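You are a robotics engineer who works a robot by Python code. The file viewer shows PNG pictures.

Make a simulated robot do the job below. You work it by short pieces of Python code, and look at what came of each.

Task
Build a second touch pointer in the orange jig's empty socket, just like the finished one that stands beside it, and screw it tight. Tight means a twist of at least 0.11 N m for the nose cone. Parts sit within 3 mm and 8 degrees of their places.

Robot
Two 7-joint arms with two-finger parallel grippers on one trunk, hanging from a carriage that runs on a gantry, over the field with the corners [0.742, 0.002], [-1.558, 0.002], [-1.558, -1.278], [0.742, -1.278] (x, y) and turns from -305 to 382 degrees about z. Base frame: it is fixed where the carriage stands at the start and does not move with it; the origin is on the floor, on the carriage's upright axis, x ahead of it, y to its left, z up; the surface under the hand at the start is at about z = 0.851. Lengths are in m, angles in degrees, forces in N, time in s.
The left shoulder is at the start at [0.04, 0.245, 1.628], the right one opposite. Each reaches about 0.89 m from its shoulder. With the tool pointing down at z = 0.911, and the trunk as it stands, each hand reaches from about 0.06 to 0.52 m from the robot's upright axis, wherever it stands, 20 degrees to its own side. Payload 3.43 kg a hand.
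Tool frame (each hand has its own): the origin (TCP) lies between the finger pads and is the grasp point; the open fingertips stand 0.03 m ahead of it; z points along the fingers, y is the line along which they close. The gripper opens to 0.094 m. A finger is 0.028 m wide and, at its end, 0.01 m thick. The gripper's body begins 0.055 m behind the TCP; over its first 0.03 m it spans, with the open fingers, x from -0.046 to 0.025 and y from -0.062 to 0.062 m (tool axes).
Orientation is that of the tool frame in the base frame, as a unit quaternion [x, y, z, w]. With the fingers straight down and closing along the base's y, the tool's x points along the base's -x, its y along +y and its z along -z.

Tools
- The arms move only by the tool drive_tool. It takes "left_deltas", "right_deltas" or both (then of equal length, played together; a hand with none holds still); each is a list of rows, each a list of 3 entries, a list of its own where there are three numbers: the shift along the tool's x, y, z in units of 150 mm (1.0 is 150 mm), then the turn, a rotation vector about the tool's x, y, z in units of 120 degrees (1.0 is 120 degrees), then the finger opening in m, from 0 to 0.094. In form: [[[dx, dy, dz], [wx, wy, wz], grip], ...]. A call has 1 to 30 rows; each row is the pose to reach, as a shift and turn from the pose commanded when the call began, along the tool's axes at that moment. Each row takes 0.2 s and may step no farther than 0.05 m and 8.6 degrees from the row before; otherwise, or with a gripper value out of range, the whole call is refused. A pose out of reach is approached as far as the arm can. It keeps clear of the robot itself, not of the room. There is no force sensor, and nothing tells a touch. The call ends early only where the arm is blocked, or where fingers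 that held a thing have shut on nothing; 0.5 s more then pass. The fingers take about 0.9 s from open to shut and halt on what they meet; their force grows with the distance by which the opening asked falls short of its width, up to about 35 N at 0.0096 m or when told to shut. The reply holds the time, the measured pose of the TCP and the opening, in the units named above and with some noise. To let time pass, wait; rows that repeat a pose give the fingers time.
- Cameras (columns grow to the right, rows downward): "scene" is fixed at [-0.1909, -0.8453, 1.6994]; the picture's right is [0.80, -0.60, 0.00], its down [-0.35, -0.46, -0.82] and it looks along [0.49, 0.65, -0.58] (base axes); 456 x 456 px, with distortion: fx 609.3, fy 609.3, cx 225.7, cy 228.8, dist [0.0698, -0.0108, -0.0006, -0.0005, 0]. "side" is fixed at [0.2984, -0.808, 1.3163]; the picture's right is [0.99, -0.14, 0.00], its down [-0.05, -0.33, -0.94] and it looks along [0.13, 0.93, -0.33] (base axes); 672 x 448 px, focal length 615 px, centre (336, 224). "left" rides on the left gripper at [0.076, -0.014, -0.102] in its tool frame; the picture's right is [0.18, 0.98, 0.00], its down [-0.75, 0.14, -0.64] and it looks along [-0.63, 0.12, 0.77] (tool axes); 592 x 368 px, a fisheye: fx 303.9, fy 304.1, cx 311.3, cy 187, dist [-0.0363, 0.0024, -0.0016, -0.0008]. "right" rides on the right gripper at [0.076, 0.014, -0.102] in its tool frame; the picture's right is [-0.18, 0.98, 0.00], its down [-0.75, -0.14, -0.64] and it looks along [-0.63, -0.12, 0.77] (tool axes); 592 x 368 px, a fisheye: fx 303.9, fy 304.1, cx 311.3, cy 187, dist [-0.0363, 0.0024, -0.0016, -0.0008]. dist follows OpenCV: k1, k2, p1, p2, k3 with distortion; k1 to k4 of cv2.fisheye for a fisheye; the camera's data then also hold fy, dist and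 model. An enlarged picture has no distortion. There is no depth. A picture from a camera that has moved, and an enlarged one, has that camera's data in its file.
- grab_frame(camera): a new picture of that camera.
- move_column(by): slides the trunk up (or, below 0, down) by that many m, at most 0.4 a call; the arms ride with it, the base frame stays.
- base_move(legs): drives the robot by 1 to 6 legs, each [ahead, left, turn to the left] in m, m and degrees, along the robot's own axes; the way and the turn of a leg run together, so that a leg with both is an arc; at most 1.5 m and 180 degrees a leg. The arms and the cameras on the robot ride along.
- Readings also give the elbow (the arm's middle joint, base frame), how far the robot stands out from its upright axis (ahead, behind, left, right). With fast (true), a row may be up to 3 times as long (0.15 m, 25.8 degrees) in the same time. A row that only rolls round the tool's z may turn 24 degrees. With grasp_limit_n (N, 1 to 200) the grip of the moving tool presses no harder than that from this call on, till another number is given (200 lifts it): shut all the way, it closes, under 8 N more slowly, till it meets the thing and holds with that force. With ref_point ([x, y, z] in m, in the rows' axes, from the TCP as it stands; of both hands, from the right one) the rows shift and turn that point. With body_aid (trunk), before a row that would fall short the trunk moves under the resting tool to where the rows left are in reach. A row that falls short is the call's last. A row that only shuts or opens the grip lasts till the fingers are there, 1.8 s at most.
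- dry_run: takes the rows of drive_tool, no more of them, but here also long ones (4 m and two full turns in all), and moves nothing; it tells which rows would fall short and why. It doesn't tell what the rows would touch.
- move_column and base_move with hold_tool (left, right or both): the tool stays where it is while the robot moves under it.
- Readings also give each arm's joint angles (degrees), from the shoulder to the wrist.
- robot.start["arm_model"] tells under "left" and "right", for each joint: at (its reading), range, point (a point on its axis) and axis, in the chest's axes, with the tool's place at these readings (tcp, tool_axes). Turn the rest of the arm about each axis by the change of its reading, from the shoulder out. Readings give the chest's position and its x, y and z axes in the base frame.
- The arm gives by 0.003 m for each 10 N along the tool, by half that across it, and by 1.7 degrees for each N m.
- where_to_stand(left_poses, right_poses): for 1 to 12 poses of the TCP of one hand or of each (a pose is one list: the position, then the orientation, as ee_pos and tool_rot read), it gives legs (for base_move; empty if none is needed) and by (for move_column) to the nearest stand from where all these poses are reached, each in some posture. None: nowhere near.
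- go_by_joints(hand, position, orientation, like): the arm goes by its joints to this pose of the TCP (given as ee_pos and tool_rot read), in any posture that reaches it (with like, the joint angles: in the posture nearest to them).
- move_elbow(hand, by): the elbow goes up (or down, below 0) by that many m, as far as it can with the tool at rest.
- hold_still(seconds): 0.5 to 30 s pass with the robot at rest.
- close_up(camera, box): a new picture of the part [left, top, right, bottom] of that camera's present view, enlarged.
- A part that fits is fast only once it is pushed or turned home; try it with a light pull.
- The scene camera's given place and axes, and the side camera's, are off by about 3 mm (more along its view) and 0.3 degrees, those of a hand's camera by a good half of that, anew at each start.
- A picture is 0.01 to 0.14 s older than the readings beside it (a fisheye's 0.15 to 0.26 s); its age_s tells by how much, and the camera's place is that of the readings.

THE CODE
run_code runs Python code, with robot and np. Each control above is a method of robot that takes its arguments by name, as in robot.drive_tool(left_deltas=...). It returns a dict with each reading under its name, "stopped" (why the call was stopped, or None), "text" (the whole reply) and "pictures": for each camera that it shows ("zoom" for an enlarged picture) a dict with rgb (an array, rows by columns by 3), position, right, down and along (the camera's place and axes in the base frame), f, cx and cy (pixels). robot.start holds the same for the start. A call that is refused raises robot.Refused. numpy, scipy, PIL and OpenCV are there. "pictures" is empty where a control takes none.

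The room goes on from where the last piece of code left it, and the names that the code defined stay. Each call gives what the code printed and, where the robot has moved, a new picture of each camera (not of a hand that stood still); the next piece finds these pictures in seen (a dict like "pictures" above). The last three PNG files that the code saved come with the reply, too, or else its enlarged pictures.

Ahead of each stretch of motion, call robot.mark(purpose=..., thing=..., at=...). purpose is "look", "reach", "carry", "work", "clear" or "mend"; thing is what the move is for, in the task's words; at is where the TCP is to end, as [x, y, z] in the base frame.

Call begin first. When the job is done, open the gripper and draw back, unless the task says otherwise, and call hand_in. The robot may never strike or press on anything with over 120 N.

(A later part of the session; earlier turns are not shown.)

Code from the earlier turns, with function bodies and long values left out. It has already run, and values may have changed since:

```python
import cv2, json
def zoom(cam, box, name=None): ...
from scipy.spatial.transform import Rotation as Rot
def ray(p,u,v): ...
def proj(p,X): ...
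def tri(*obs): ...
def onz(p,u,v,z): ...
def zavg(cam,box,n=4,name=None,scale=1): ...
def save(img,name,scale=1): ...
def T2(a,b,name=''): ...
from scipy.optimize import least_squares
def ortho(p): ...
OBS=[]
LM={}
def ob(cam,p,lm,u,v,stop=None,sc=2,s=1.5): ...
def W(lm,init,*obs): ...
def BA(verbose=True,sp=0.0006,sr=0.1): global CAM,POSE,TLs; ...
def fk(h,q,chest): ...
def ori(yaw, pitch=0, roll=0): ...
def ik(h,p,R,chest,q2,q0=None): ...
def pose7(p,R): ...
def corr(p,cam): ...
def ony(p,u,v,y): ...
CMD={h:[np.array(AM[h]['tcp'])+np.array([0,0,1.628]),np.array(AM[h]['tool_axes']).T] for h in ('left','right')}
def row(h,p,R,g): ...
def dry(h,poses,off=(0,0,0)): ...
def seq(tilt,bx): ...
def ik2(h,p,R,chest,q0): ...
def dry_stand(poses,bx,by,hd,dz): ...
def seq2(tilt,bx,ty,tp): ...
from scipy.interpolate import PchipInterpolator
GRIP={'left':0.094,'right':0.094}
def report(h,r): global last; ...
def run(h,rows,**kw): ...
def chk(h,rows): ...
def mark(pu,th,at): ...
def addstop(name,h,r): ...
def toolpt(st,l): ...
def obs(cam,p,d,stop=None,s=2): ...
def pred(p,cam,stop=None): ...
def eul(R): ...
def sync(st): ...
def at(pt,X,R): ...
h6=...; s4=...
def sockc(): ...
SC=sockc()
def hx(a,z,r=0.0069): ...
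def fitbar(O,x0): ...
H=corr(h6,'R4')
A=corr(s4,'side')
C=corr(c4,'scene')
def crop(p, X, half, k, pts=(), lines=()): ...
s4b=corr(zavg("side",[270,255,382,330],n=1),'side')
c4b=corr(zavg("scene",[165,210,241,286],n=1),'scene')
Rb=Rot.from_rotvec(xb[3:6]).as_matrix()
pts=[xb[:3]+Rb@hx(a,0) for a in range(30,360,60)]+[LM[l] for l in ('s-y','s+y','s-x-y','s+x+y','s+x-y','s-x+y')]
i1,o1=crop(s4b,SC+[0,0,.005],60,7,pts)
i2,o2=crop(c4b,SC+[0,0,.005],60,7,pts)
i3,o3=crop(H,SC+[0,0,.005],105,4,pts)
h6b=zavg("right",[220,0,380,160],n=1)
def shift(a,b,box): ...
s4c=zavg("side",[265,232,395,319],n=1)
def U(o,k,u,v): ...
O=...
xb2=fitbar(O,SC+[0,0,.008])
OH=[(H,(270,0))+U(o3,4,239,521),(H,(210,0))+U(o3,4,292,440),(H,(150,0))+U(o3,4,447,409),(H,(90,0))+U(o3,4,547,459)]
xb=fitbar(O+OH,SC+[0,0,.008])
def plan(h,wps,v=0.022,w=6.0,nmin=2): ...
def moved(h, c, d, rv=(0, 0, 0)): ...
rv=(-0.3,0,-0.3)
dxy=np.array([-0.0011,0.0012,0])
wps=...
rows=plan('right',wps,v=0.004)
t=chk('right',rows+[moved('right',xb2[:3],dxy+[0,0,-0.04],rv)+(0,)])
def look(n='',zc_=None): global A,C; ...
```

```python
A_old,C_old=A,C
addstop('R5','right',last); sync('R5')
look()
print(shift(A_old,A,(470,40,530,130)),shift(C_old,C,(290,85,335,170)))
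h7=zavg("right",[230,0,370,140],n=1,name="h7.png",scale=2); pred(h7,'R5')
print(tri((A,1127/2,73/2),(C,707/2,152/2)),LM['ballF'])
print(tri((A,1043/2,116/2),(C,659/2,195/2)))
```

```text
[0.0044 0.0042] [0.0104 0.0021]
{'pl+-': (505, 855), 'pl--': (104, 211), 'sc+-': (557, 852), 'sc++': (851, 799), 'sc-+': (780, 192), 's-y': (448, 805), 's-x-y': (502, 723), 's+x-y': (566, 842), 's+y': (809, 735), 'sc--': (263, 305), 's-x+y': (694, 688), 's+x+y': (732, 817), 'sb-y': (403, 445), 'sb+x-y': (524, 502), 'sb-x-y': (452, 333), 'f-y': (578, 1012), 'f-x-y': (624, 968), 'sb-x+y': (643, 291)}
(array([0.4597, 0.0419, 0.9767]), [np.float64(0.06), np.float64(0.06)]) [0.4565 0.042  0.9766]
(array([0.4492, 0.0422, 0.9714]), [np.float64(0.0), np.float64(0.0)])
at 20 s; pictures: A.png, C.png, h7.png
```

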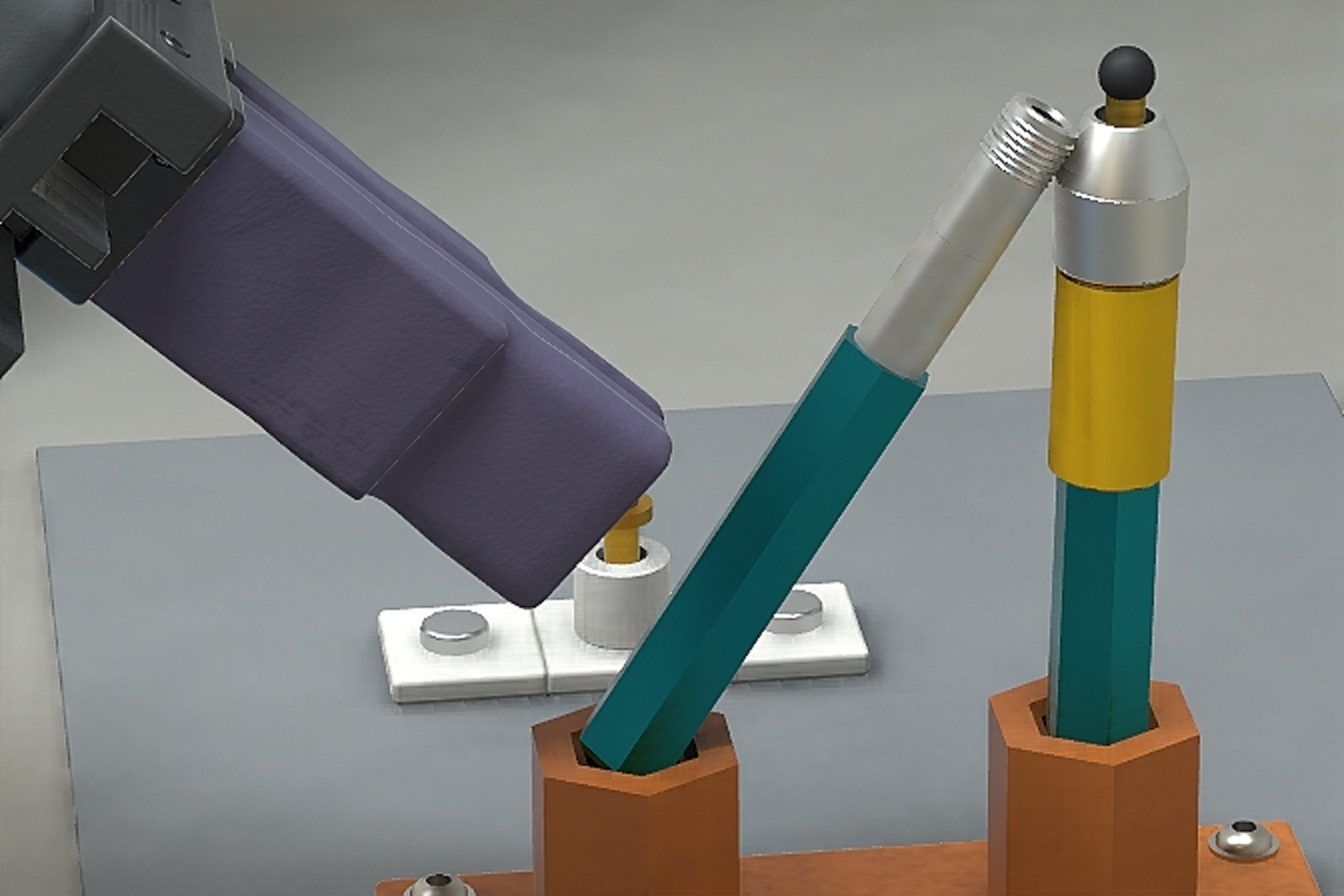

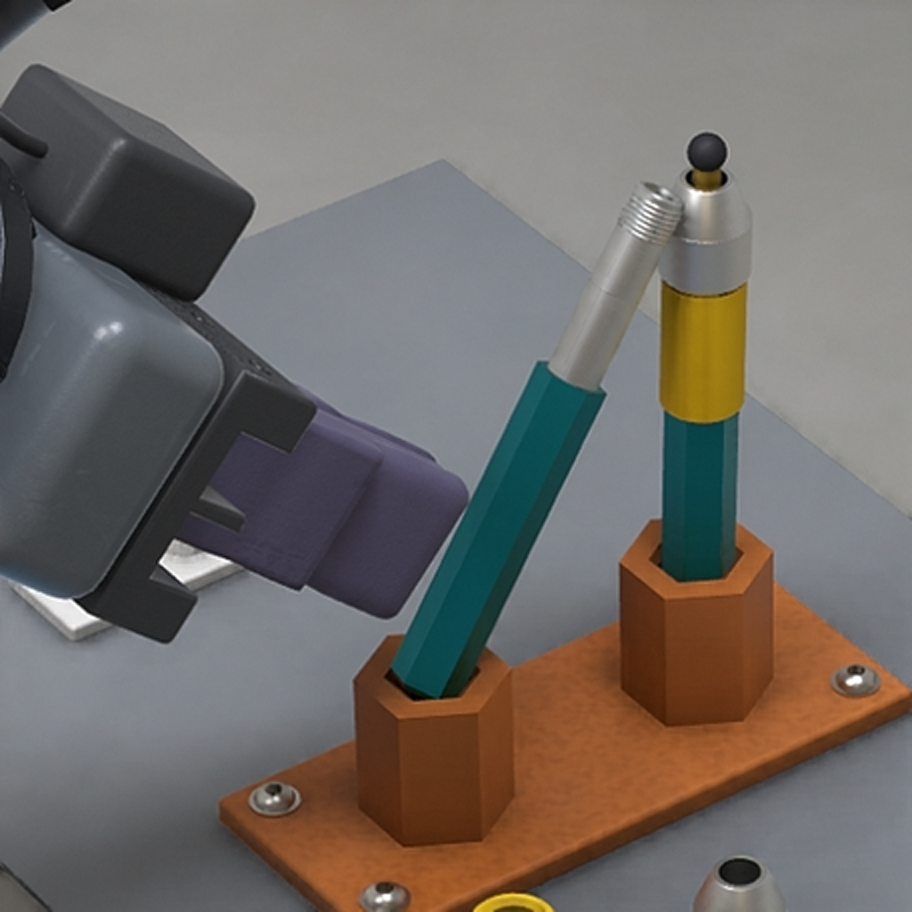

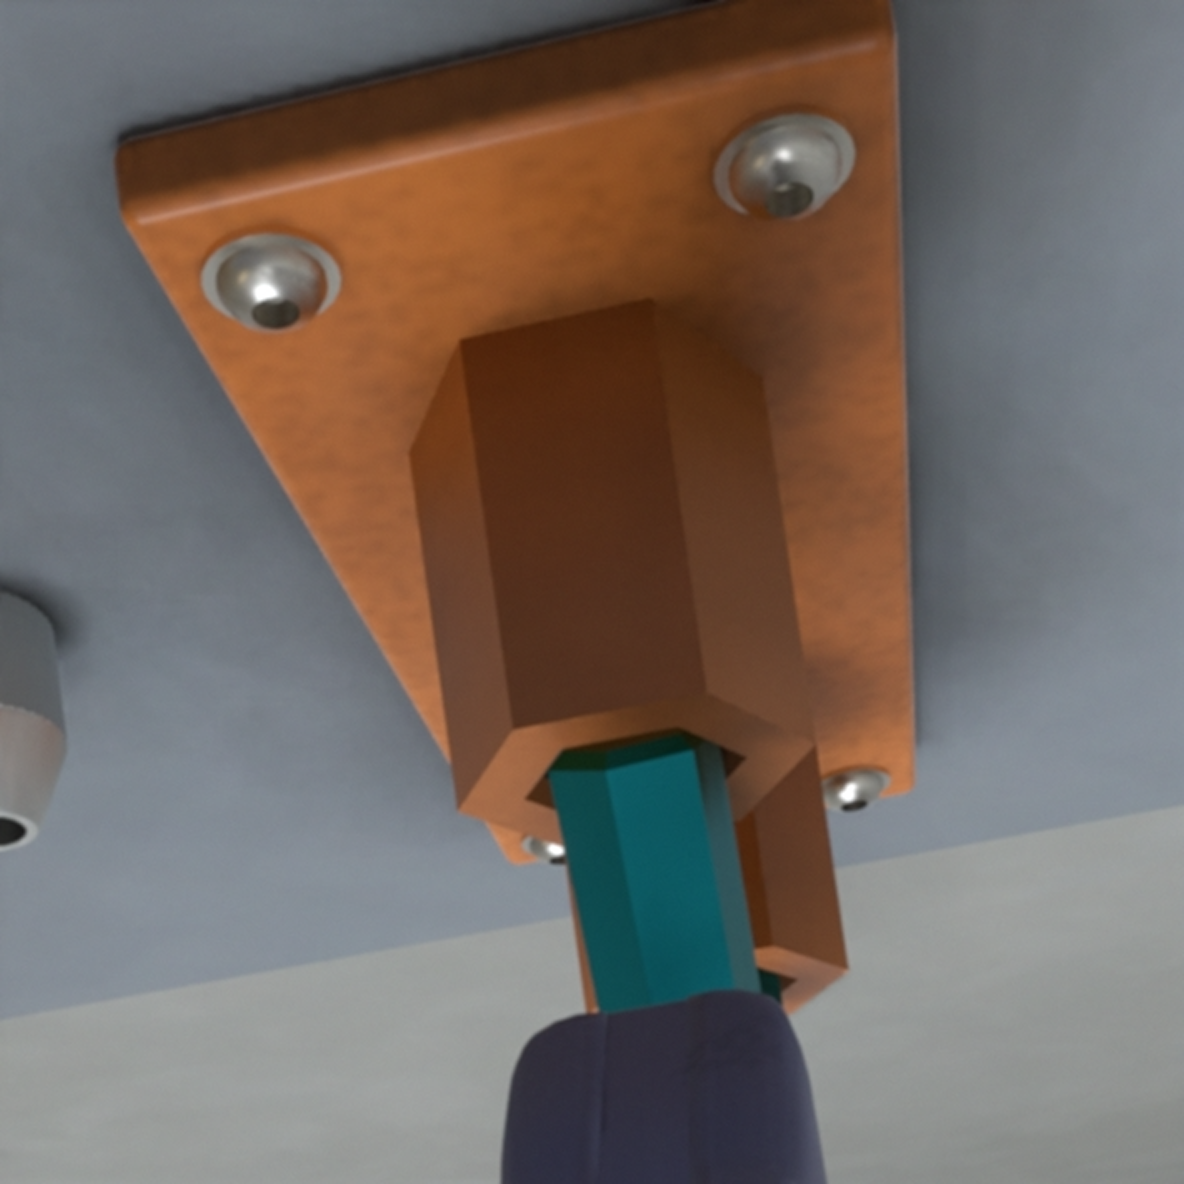

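```python
obs('R5',h7,{'sc--':(275,313),'sc-+':(790,199),'sc++':(853,805),'s-y':(457,809),'s-x-y':(513,729),'s-x+y':(704,694),'s+y':(815,741),'sb-y':(410,452),'sb-x-y':(461,339),'sb-x+y':(652,298)})
BA(verbose=['s-y'],sp=0.001,sr=0.2); print(POSE['R5'][0],eul(POSE['R5'][1])); sync('R5'); SC=sockc()
H=corr(h7,'R5'); A=corr(A,'side'); C=corr(C,'scene')
def fitbar(O,x0,r0=(0,0,0)):
    def f(x):
        R=Rot.from_rotvec(x[3:6]).as_matrix(); r=[]
        for p,(a,lv),u,v in O:
            X=np.array([0,0,0.1014]) if a is None else hx(a,0 if lv==0 else 0.0637)
            r+=list(2*proj(p,x[:3]+R@X)-[u,v])
        return np.array(r)
    s=least_squares(f,list(x0)+list(r0),x_scale=[.001]*3+[.01]*3); print(s.fun.round(1)); R=Rot.from_rotvec(s.x[3:6])
    print('ring centre - SC mm',((s.x[:3]-SC)*1000).round(2),'tilt y,x, roll',R.as_euler('YXZ',degrees=True).round(2)); return s.x[:3],R.as_matrix()
O=[(A,(210,0),582,737),(A,(270,0),617,768),(A,(150,1),851,325),(A,(210,1),846,337),(A,(270,1),882,372),(A,(330,1),924,391),(A,(30,1),928,373),(A,(None,2),1043,116),
   (C,(150,0),391,668),(C,(210,0),404,684),(C,(270,0),439,697),(C,(150,1),539,362),(C,(210,1),553,376),(C,(270,1),586,392),(C,(330,1),606,393),(C,(None,2),659,195),
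   (H,(270,0),549,773),(H,(210,0),607,768),(H,(150,0),694,750)]
pb,Rb=fitbar(O,SC,(0,0.55,-0.25))
```

```text
side [ 1.8  5.  -3.8] [ 0.14 -0.03  0.08]
scene [ 1.6  4.1 -1.1] [ 0.05 -0.27  0.08]
left [-3.2 -0.6  2.3] [ 0.01 -0.18  0.07]
right [ 1.1  0.2 -0.7] [0.2  0.16 0.21]
L0 [-1.3 -0.8 -1. ] [-0.   -0.04  0.3 ]
R0 [-0.4  0.6 -0.2] [ 0.04 -0.03  0.09]
R1 [0.2 0.4 0.5] [-0.06 -0.1   0.15]
R2 [ 0.7 -0.6 -0.2] [-0.14 -0.03 -0.12]
R3 [0.7 1.1 0.4] [ 0.01 -0.14  0.04]
R4 [ 0.1 -0.7  1.1] [ 0.02  0.41 -0.09]
R5 [-0.4 -0.5 -0.2] [-0.09  0.06 -0.04]
s-y [0.397  0.0275 0.8878] [0.5 0.5 0.5]
  big ('R0', 'pad--', 'R0') [-0.  -2.7]
  big ('side', 'pad++', 'R2') [-0.6 -3.4]
rms 0.5715568686524418
[0.3696 0.0419 0.9407] [ 0.1997 47.7371 -0.2665]
[-1.6  1.8 -0.7  4.4 -1.5 -1.8 -2.   0.2 -0.6 -2.1 -0.  -2.8  0.8  0.8  3.1 -2.7  0.3 -2.   0.3 -1.3 -0.5  2.2 -0.2 -1.4 -0.4  0.1  1.2  0.9  1.8
  0.9  3.4 -1.6 -0.6 -3.5  0.4  1.6  0.4 -0.5]
ring centre - SC mm [-1.42  0.39 -1.54] tilt y,x, roll [ 32.21   0.38 -16.34]
at 20 s; pictures: none, as the robot has not moved
```

```python
PF=42
Rg=Rb@ori(30,PF); print(eul(Rg))
TIP=np.array([0,0,0.03]); G=pb+Rb@[0,0,0.042]; pg=at(TIP,G,Rg); print(G,pg)
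GRIP['right']=0.034
rows=plan('right',[(at(TIP,[0.391,0.038,0.929],Rg),Rg),(pg,Rg,None,3)])
# clearance of the finger boxes to the barrel and the finished pointer
def clear_(p,R,w,pts,rad):
    q=(np.asarray(pts)-p)@R; d=[]
    for sy in(-1,1):
        for lo,hi in (([-.014,w/2,0],[.014,w/2+.011,.03]),([-.016,w/2-.002,-.055],[.016,w/2+.017,.002])):
            qq=q*[1,sy,1]; d.append(np.linalg.norm(np.maximum(0,np.maximum(np.array(lo)-qq,qq-np.array(hi))),axis=1).min())
    d.append(np.linalg.norm(np.maximum(0,np.maximum(np.array([-.046,-.062,-.12])-q,q-np.array([.025,.062,-.055]))),axis=1).min())
    return round(1000*(min(d)-rad),1)
bar=[pb+Rb@[0,0,s] for s in np.linspace(0,.1,50)]; fin=[[0.458,0.042,z] for z in np.linspace(.89,.972,40)]
print([(float(clear_(p,R,0,bar,.007)),float(clear_(p,R,.034,bar,.007)),float(clear_(p,R,.034,fin,.0085))) for p,R,g in rows])
t=chk('right',rows); print(len(rows),t)
```

```text
[10.0198 10.5023  7.6707]
[0.4179 0.042  0.9218] [0.4133 0.0371 0.9511]
[(12.3, 18.7, 51.0), (13.0, 19.1, 51.3), (13.8, 19.4, 51.7), (14.5, 19.5, 51.9), (14.7, 19.3, 51.6), (14.2, 18.6, 50.7), (12.9, 17.4, 49.0), (10.8, 15.9, 46.4), (7.6, 13.9, 42.7), (2.3, 11.2, 37.2), (-4.8, 9.5, 30.3), (-7.0, 9.7, 24.8), (-7.0, 9.9, 21.1), (-7.0, 9.7, 19.2), (-7.0, 9.5, 18.7), (-7.0, 9.5, 18.6)]
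16 every row is in reach
at 20 s; pictures: scene, side
```

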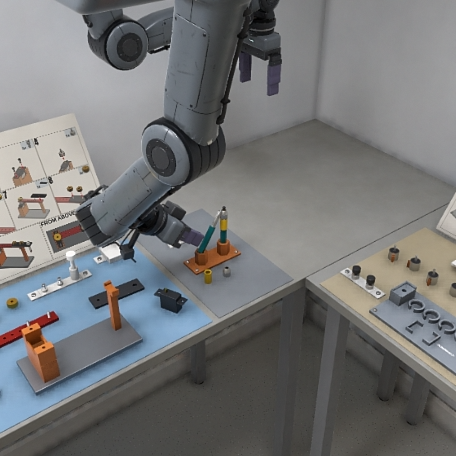

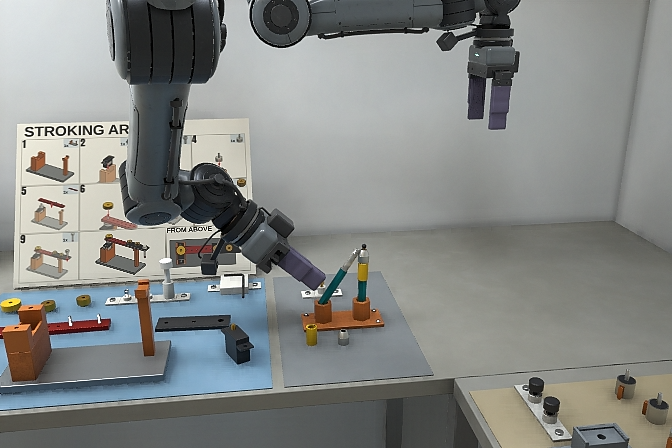

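```python
mark('mend','barrel that leans on the finished pointer',pg)
r=run('right',rows); addstop('R6','right',last)
look()
h8=zavg("right",[225,0,405,180],n=1,name="h8.png",scale=2); pred(h8,'R6'); pred(A,'side','R6'); pred(C,'scene','R6')
print(shift(A_old,A,(490,40,530,100)))
```

```text
t 23.4 stop None pos [0.4132 0.0388 0.9515] err mm [-0.1  1.7  0.4] deg [-0.15  0.12 -0.1 ] w 0.0339 q [-2.9, 12.2, -66.8, 82.2, 4.7, -57.7, 52.7] chest [0.2117, -0.0011, 1.6291]
{'pl+-': (308, 1067), 'pl--': (165, 109), 'sc+-': (356, 1040), 'sc++': (599, 1017), 'sc-+': (629, 192), 's-y': (342, 579), 's-x-y': (409, 444), 's+x-y': (424, 689), 's+y': (636, 557), 'sc--': (262, 208), 's-x+y': (562, 435), 's+x+y': (561, 681), 'sb-y': (323, 447), 'sb+x-y': (399, 552), 'sb-x-y': (381, 321), 'f-y': (384, 1040), 'f-x-y': (436, 957), 'sb-x+y': (518, 315)}
{'pad--': (937, 520), 'pad-+': (846, 384), 'pad+-': (740, 587), 'pad++': (652, 445), 'scr0': (603, 56), 'fs+': (741, 103), 'fs-': (859, 68)}
{'pad--': (637, 480), 'pad-+': (498, 386), 'pad+-': (537, 566), 'pad++': (395, 470), 'scr0': (557, 302), 'scr1': (481, 252), 'scr2': (299, 132), 'scr3': (226, 84), 'fs+': (603, 291), 'fs-': (663, 243)}
[-13.6764 -11.5109]
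at 23 s; pictures: scene, right, side, A.png, C.png, h8.png
```

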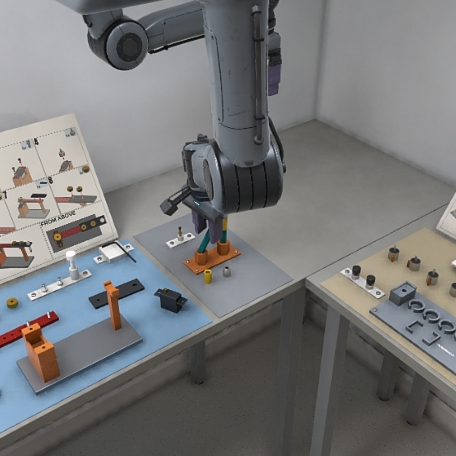

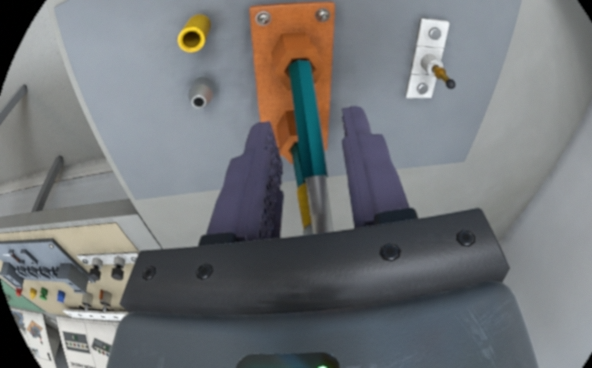

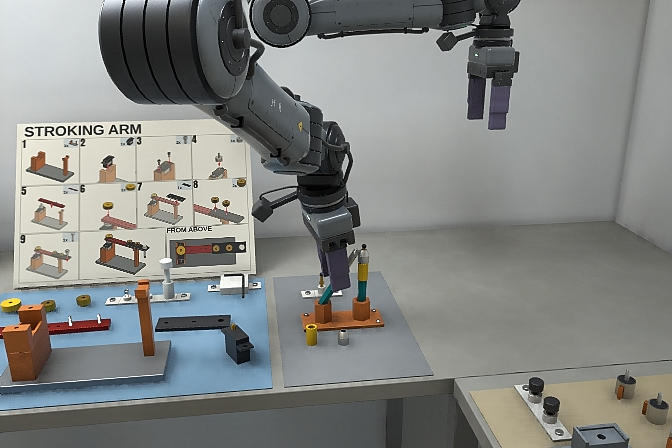

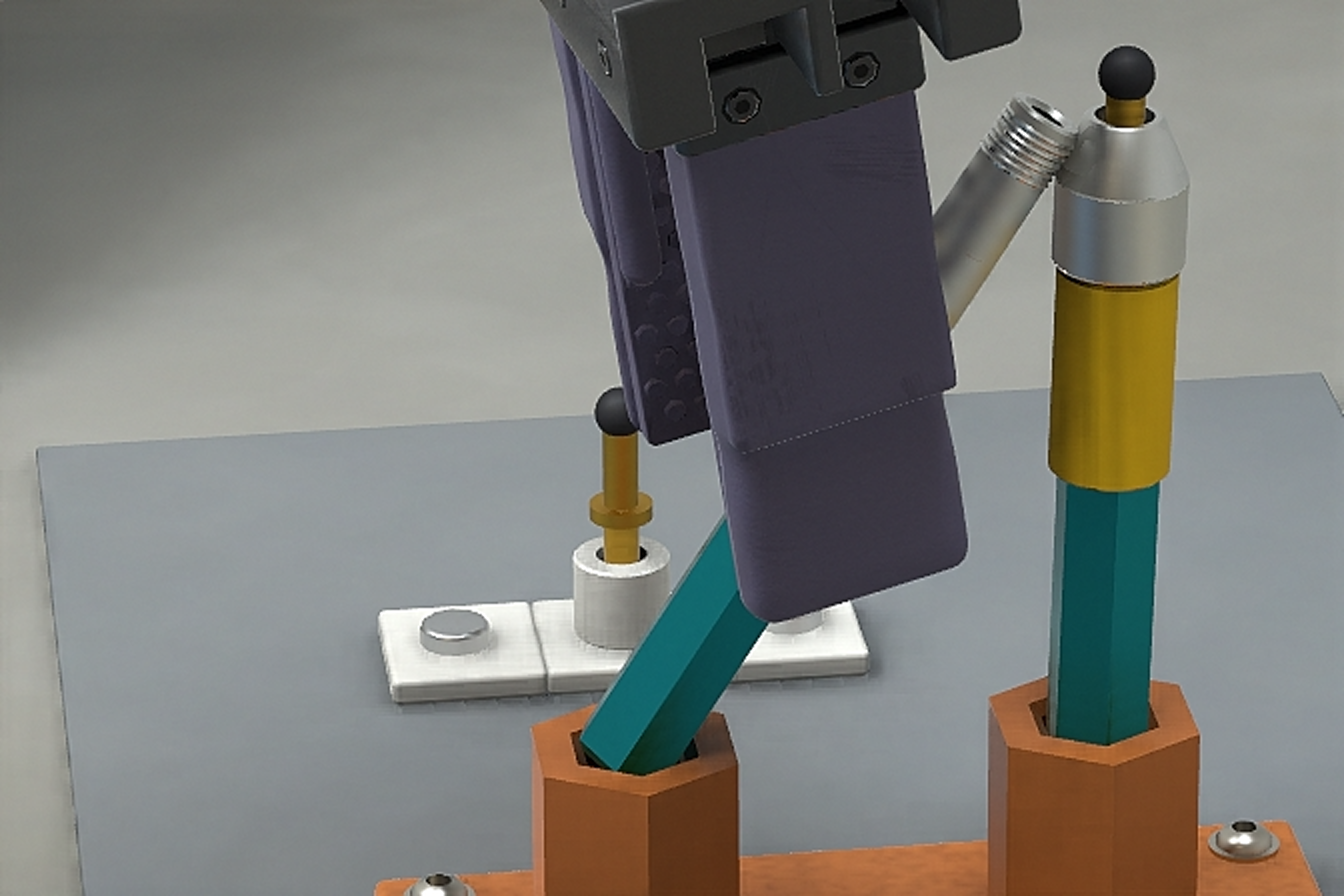

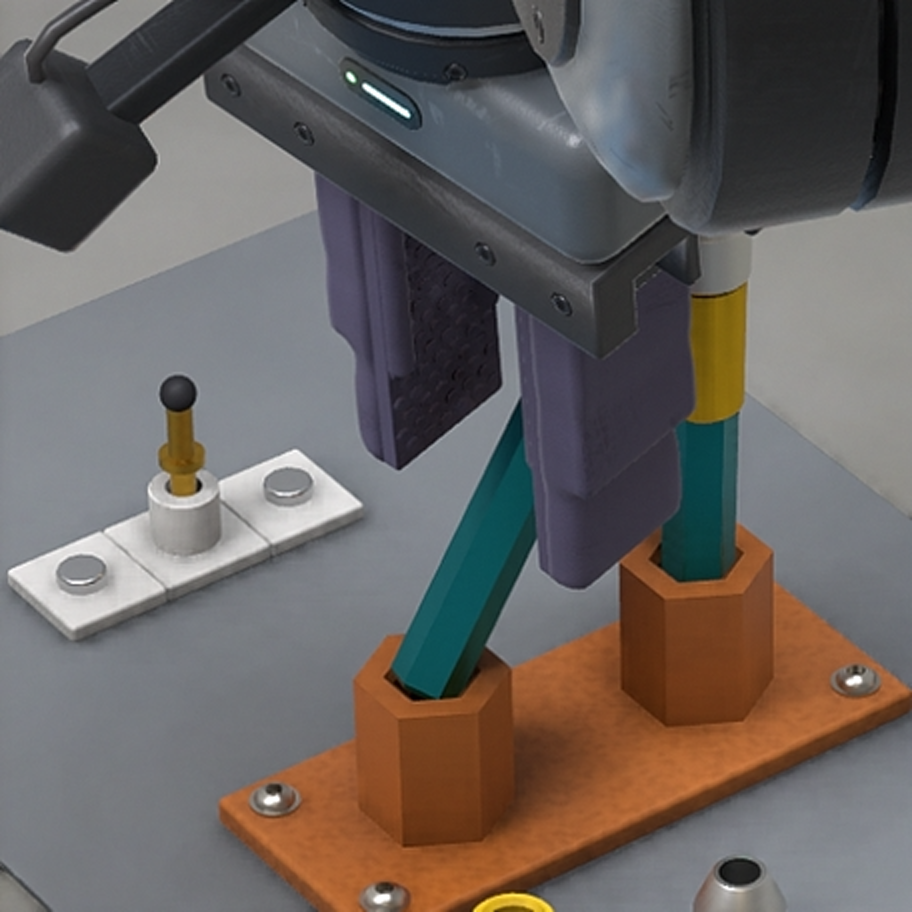

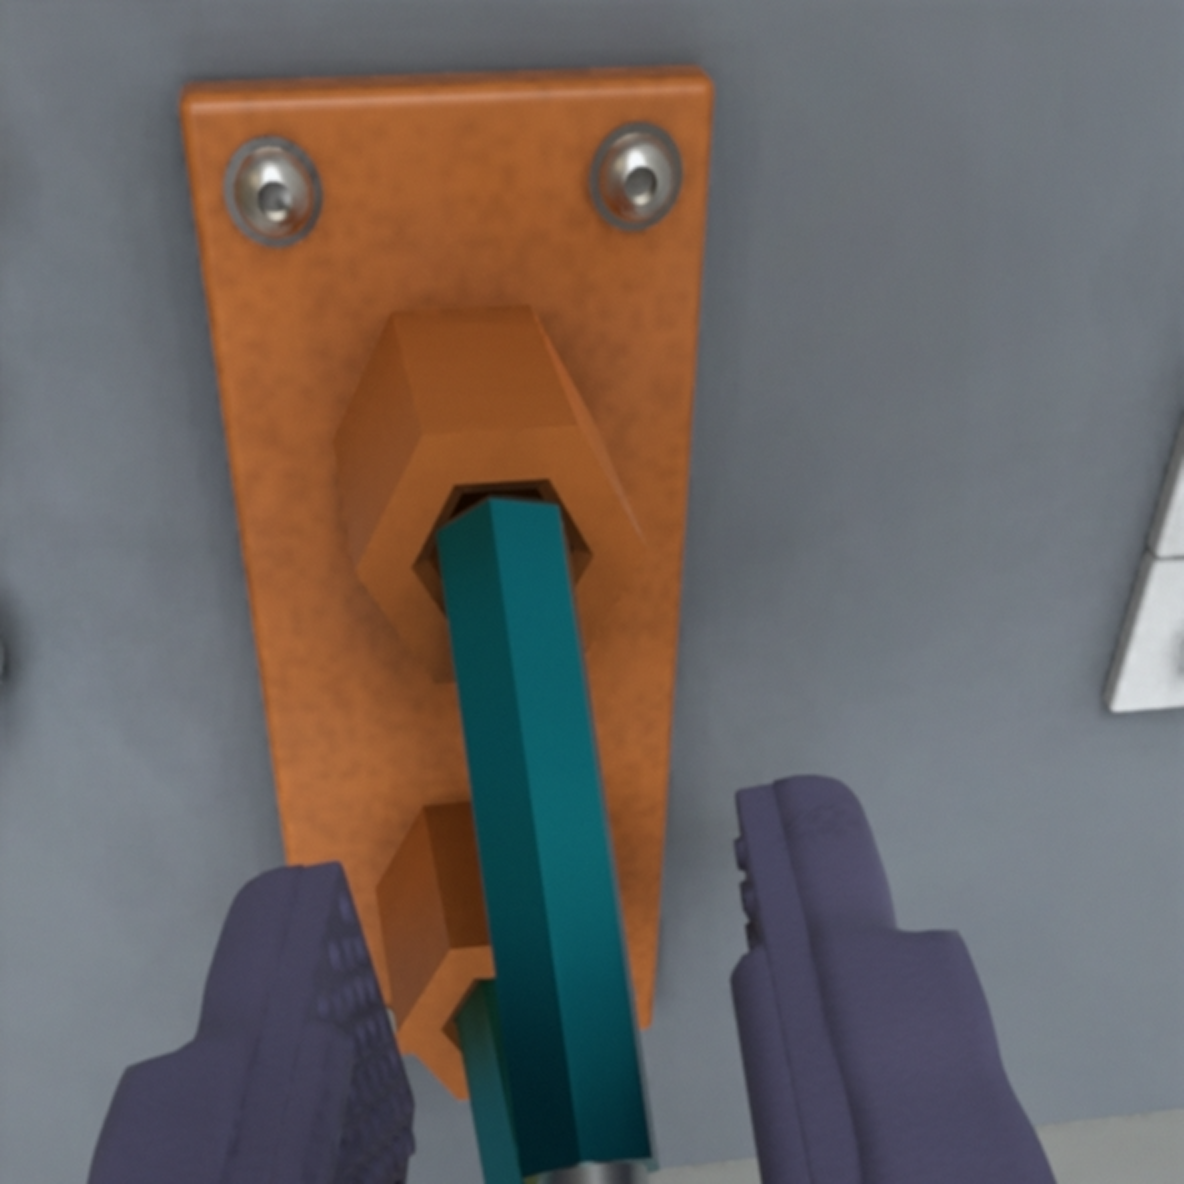

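```python
obs('R6',h8,{'sc--':(274,202),'sc-+':(640,186),'s-y':(356,571),'s-x-y':(422,436),'s-x+y':(574,426),'s+y':(648,548),'sb-y':(334,440),'sb-x-y':(393,314),'sb-x+y':(529,307),'f-y':(397,1033),'f-x-y':(450,948)})
obs('side',A,{'fs+':(742,105),'fs-':(861,69),'scr0':(604,57),'pad++':(653,446)},'R6',1.5)
obs('scene',C,{'scr0':(561,304),'scr1':(485,253),'scr2':(303,133),'scr3':(230,85),'pad++':(398,470),'pad-+':(502,387)},'R6',1.5)
BA(verbose=False,sp=0.001,sr=0.2); print(POSE['R6'][0],eul(POSE['R6'][1]),(POSE['R6'][0]-CMD['right'][0])*1000); SC=sockc()
H=corr(h8,'R6')
O2=[(H,(270,0),437,534),(H,(210,0),490,498),(H,(150,0),556,505),(H,(270,1),523,1178),(H,(210,1),580,1161),(H,(150,1),649,1157),(A,(210,0),582,738),(A,(270,0),616,770),(A,(None,2),1044,117),(C,(150,0),391,668),(C,(210,0),404,684),(C,(270,0),439,698)]
pb,Rb=fitbar(O2,SC,(0,0.55,-0.25))
p6,R6=POSE['R6']
for s in (0,.042,.064,.1): print(R6.T@(pb+Rb@[0,0,s]-p6)*1000)
print(eul(Rb.T@R6))
```

```text
[0.4133 0.0377 0.9519] [ 9.8618 10.4877  7.56  ] [-0.0115  0.5381  0.8875]
[-0.3 -1.1 -0.7  1.5  1.8  1.1 -1.9  0.1 -0.3  0.7  1.9  0.3 -2.6  2.2  0.2  3.7  1.7 -3.3 -1.5 -1.1 -0.6 -0.3 -1.2  1.8]
ring centre - SC mm [-1.48  0.44 -1.67] tilt y,x, roll [ 32.39   0.04 -14.74]
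[28.518  -0.2813 62.2395]
[ 0.2698 -0.0756 31.159 ]
[-14.5269   0.0322  14.8787]
[-38.7396   0.2086 -11.7617]
[27.9326 42.2662  0.3793]
at 23 s; pictures: none, as the robot has not moved
```

```python
sync('R6')
r=run('right',[(p6,R6,0.0)],grasp_limit_n=200)
Bt=R6.T@(pb-p6); Bt[1]=0; Rp=ori(30.1,42.27)
def sl(Ra,Rb_,f): return Ra@Rot.from_rotvec(f*Rot.from_matrix(Ra.T@Rb_).as_rotvec()).as_matrix()
wps=[]
for d,f,k in (([-.0008,.0004,.004],0.15,1.6),([0,0,.010],0.92,1),([0,0,.0047],1,3)):
    R=sl(R6,Rp,f); wps.append((at(Bt,SC+d,R),R,None,k))
rows=plan('right',wps,w=5)
t=chk('right',rows+[(at(Bt,SC-[0,0,.031],Rp),Rp,0)]); print(len(rows),t)
if 'every row' in t and 0.008<r['right_width']<0.013:
    mark('mend','barrel back upright into the empty socket',at(Bt,SC-[0,0,.029],Rp))
    r=run('right',rows); addstop('R7','right',last)
look()
h9=zavg("right",[225,0,405,180],n=1,name="h9.png",scale=2); pred(h9,'R7')
```

```text
t 24.4 stop None pos [0.4132 0.0387 0.9514] err mm [-0.1  1.  -0.5] deg [-0.04  0.13  0.08] w 0.011 q [-2.8, 12.2, -66.8, 82.1, 4.7, -57.7, 52.7] chest [0.2118, -0.0012, 1.6291]
14 every row is in reach
t 27.3 stop None pos [0.3789 0.0317 0.9574] err mm [ 0.  -0.  -0.3] deg [ 0.12  0.33 -0.08] w 0.011 q [4.2, 16.0, -102.9, 76.1, 48.6, -32.7, 35.6] chest [0.2117, -0.0011, 1.6294]
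{'pl+-': (99, 658), 'sc+-': (162, 660), 'sc++': (402, 678), 'sc-+': (734, 101), 'mat++': (1064, 793), 's-y': (358, 482), 's-x-y': (471, 408), 's+x-y': (394, 562), 's+y': (633, 513), 'sc--': (355, 12), 'holder': (1169, 488), 's-x+y': (615, 430), 's+x+y': (523, 579), 'sb-y': (325, 206), 'sb+x-y': (366, 304), 'sb-x-y': (433, 119), 'f-y': (237, 763), 'f-x-y': (314, 721), 'sb-x+y': (574, 149)}
at 27 s; pictures: scene, right, side, A.png, C.png, h9.png
```

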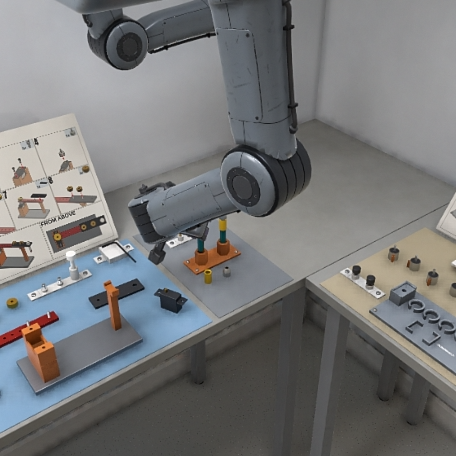

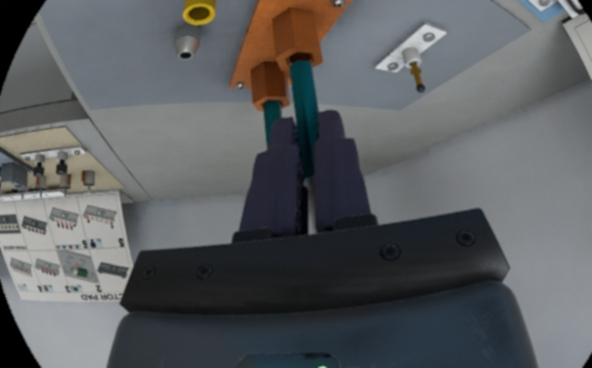

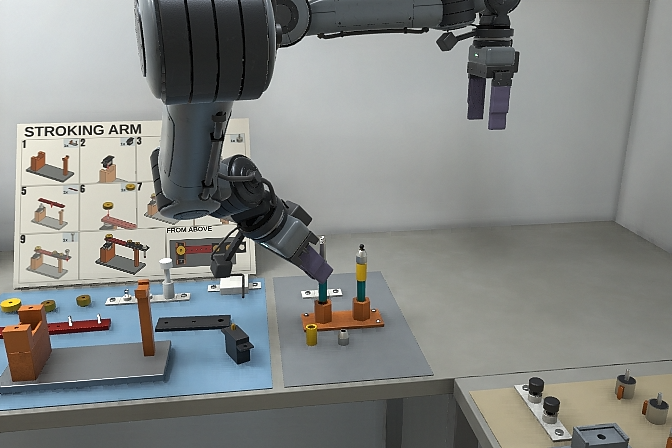

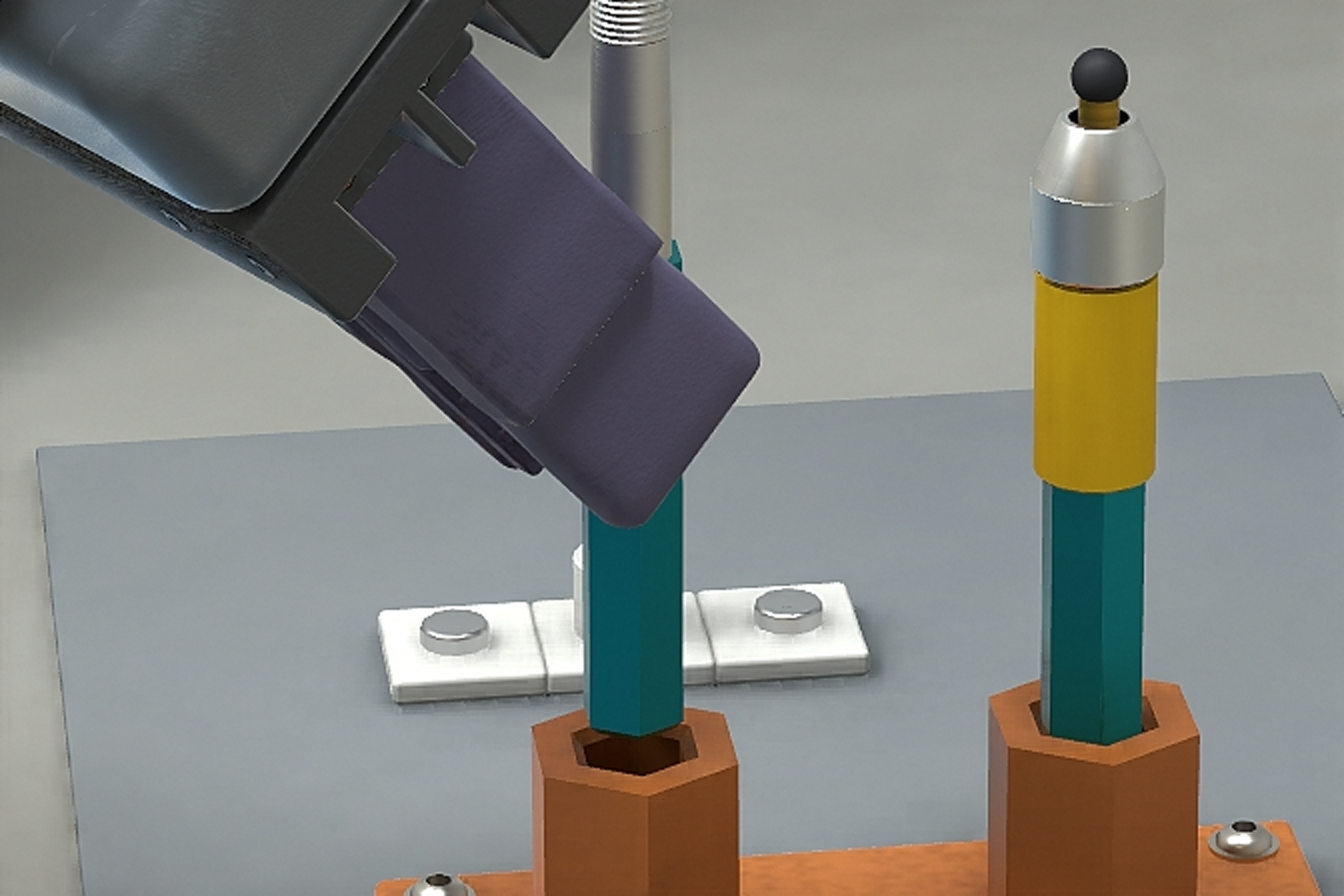

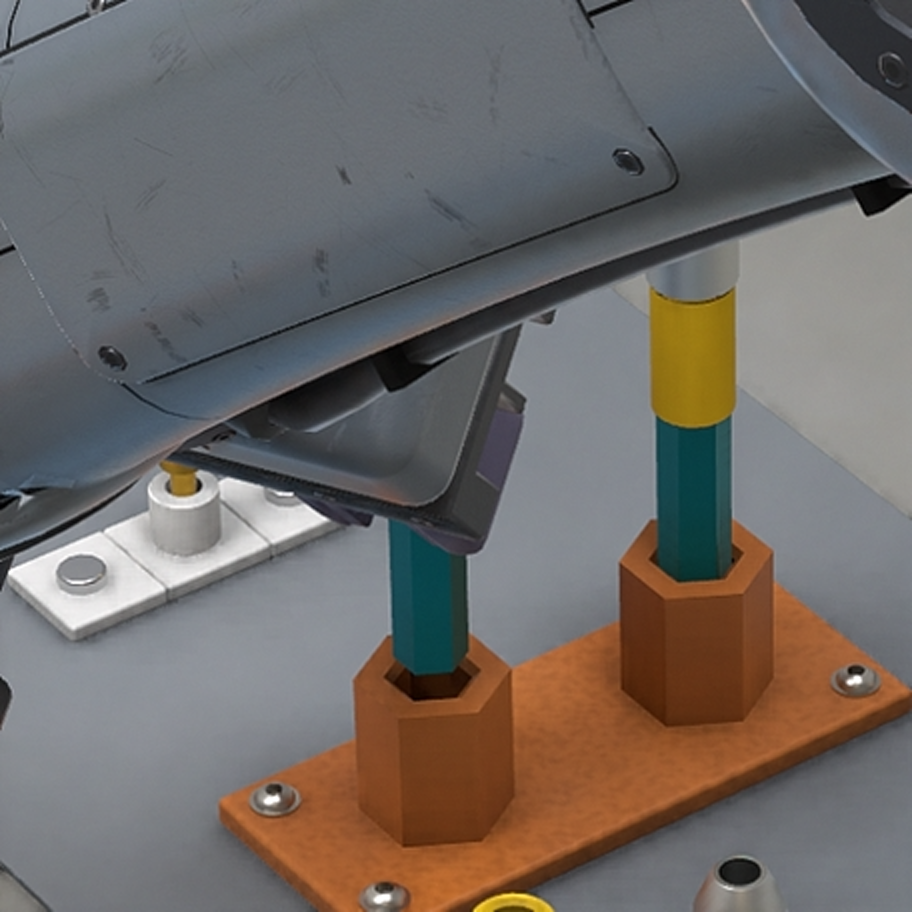

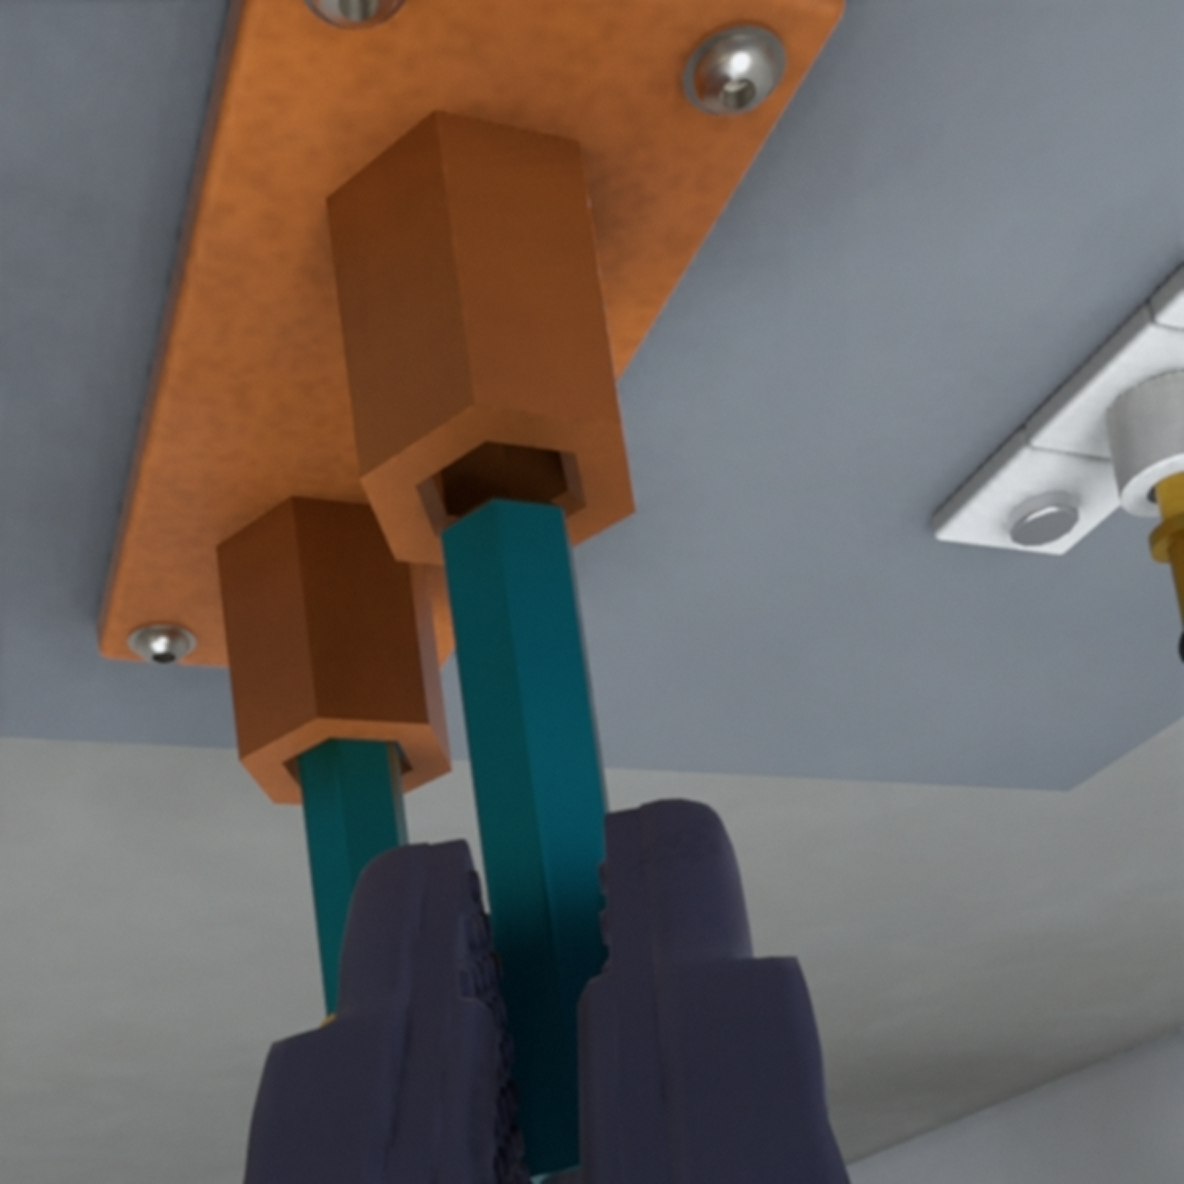

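```python
obs('R7',h9,{'sc+-':(164,657),'sc-+':(737,95),'mat++':(1069,791),'s-y':(360,478),'s-x-y':(473,404),'s+x-y':(397,559),'s+y':(635,511),'sb-y':(327,201),'sb-x-y':(436,111),'sb-x+y':(578,142),'f-y':(239,759),'f-x-y':(316,718)})
BA(verbose=False,sp=0.001,sr=0.2); print(POSE['R7'][0],eul(POSE['R7'][1]),(POSE['R7'][0]-CMD['right'][0])*1000); SC=sockc()
H=corr(h9,'R7'); A=corr(A,'side'); C=corr(C,'scene')
A2=corr(zavg("side",[270,215,382,290],n=1,name='A2.png',scale=2),'side')
O3=[(H,(270,0),442,534),(H,(210,0),494,499),(H,(150,0),560,507),(A,(210,0),589,727),(A,(270,0),638,736),(A,(330,0),683,721),(A,(330,1),682,259),(A,(30,1),676,240),(C,(150,0),394,655),(C,(210,0),414,675),(C,(270,0),453,672),(C,(330,0),468,650)]
pb,Rb=fitbar(O3,SC)
print(2*proj(A2,pb+Rb@[0,0,.1014]))
pts=[pb+Rb@hx(a,0) for a in range(30,360,60)]+[LM[l] for l in ('s-y','s+y','s-x-y','s+x+y','s+x-y','s-x+y')]
i1,o1=crop(A,SC+[0,0,.005],60,7,pts); i2,o2=crop(C,SC+[0,0,.005],60,7,pts)
save(np.hstack([i1,i2]),'a.png')
```

```text
[0.3795 0.0318 0.9573] [29.7705 42.0723  0.2564] [ 0.5687  0.0841 -0.3286]
[-1.9 -1.5  0.2  0.8  2.4  0.4  0.1 -0.5  1.1 -0.3 -0.9 -0.1  0.6  0.7 -0.8 -1.3 -0.6  1.5  1.2 -0.2  0.2 -0.   0.9  0.9]
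ring centre - SC mm [-0.25 -0.14  4.84] tilt y,x, roll [ 0.46 -0.09  0.58]
[631.224 268.114]
at 27 s; pictures: A2.png, a.png
```

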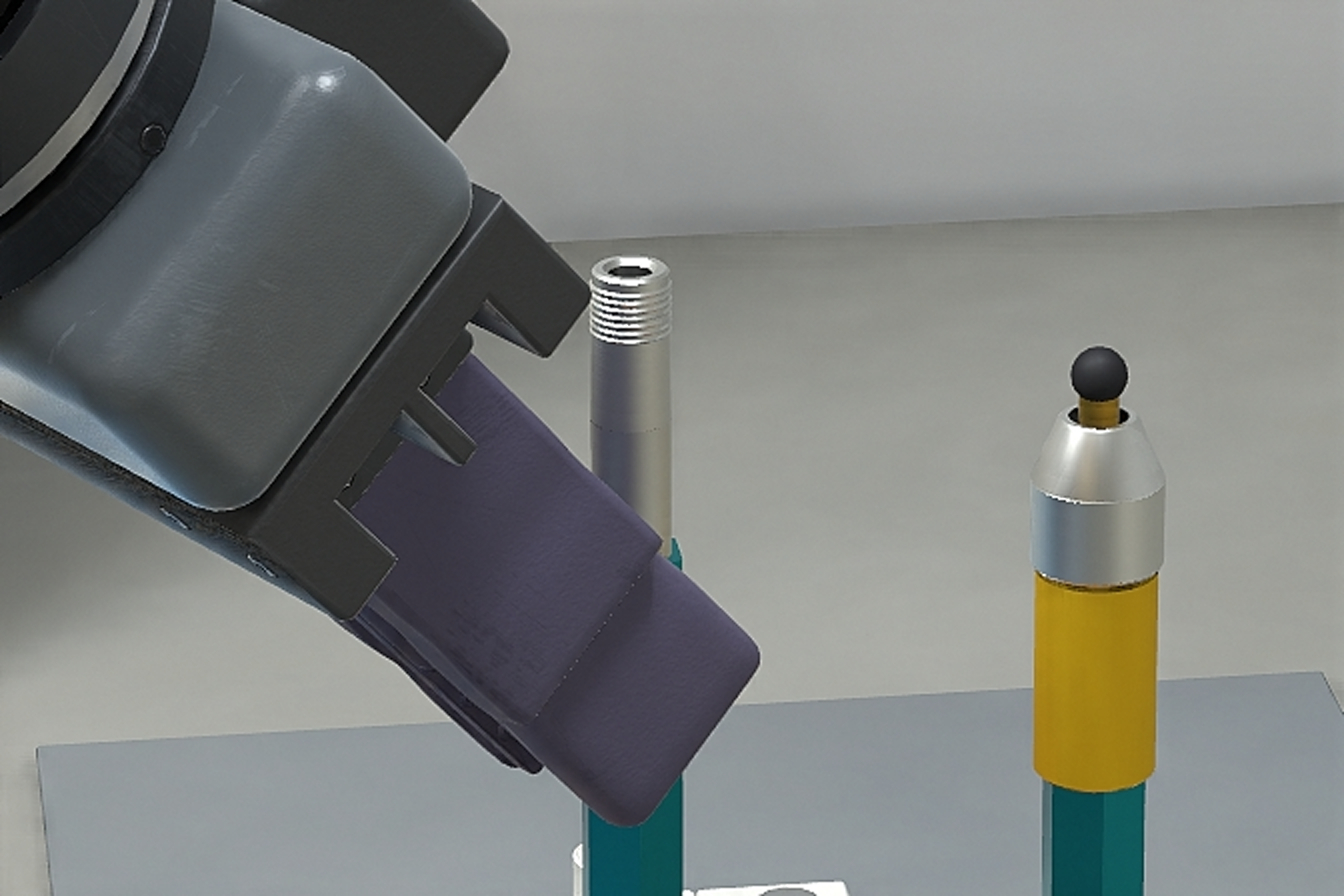

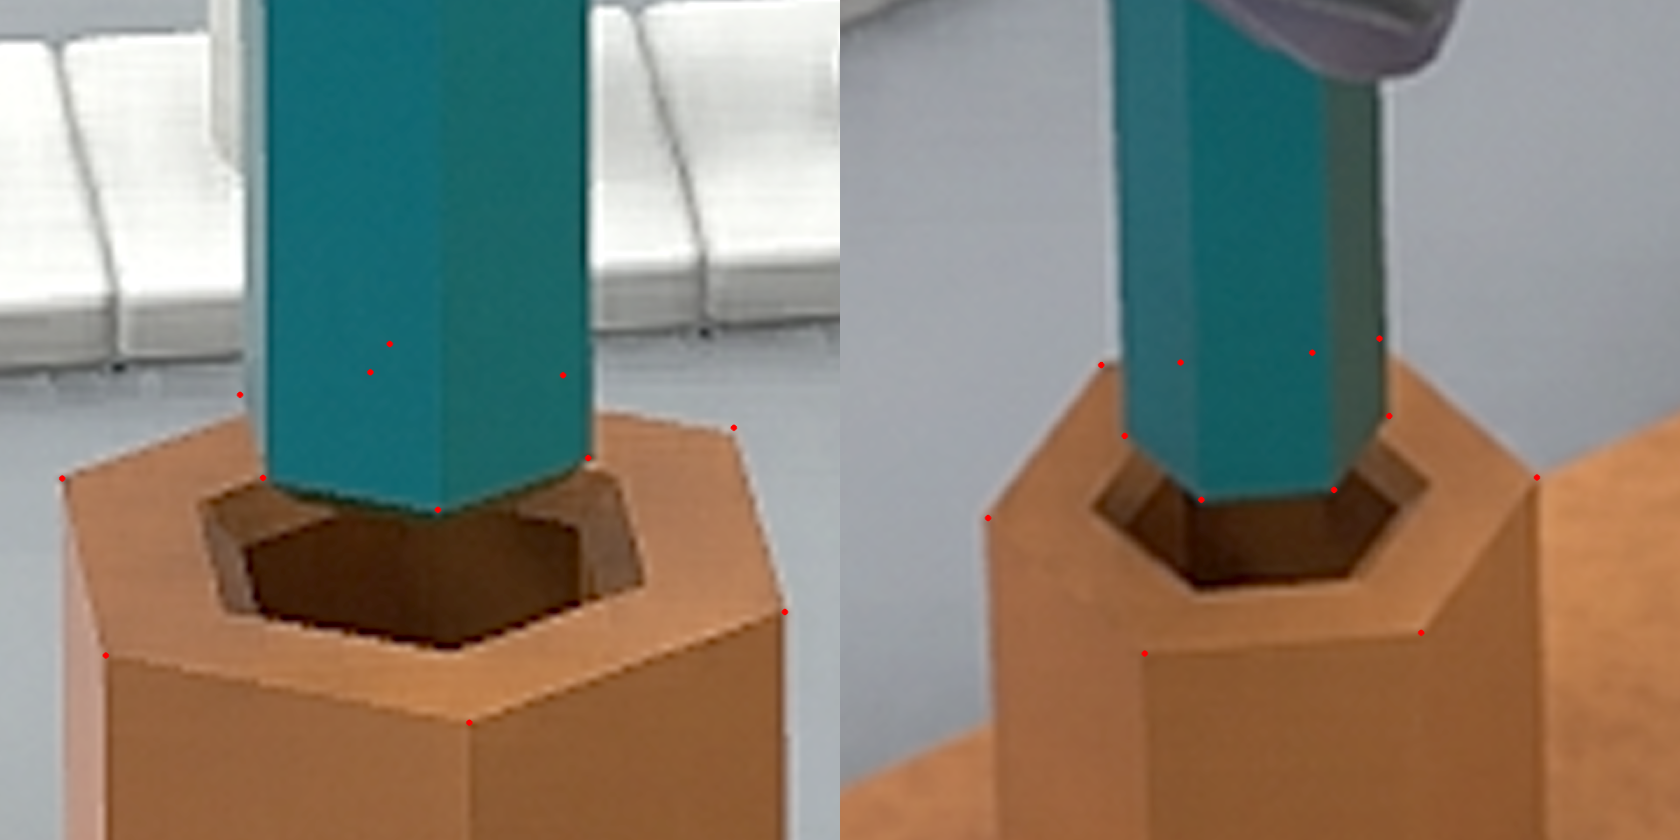

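```python
sync('R7')
mark('carry','barrel into the empty socket of the orange jig',CMD['right'][0]-[0,0,0.034])
rows=plan('right',[moved('right',pb,[0.0002,0.0001,-0.010],(0,-0.3,0))],v=0.003)
r=run('right',rows); addstop('R8','right',last)
look()
h10=zavg("right",[225,0,405,180],n=1,name="h9.png",scale=2); pred(h10,'R8')
print(shift(h9,h10,(225,300,310,400)))
```

```text
t 28.6 stop None pos [0.379  0.0328 0.9476] err mm [-0.3  0.9  0.4] deg [-0.07 -0.24  0.49] w 0.011 q [3.9, 15.1, -102.8, 73.2, 47.8, -31.2, 36.5] chest [0.2118, -0.0011, 1.6294]
{'pl+-': (93, 709), 'sc+-': (158, 712), 'sc++': (400, 728), 'sc-+': (746, 187), 'mat++': (1064, 830), 's-y': (360, 569), 's-x-y': (476, 501), 's+x-y': (396, 642), 's+y': (639, 596), 'sc--': (362, 102), 'holder': (1178, 555), 's-x+y': (622, 520), 's+x+y': (526, 657), 'sb-y': (328, 284), 'sb+x-y': (368, 375), 'sb-x-y': (439, 201), 'f-y': (234, 825), 'f-x-y': (312, 787), 'sb-x+y': (583, 230)}
[ 2.1308 15.5036]
at 29 s; pictures: scene, right, side, A.png, C.png, h9.png
```

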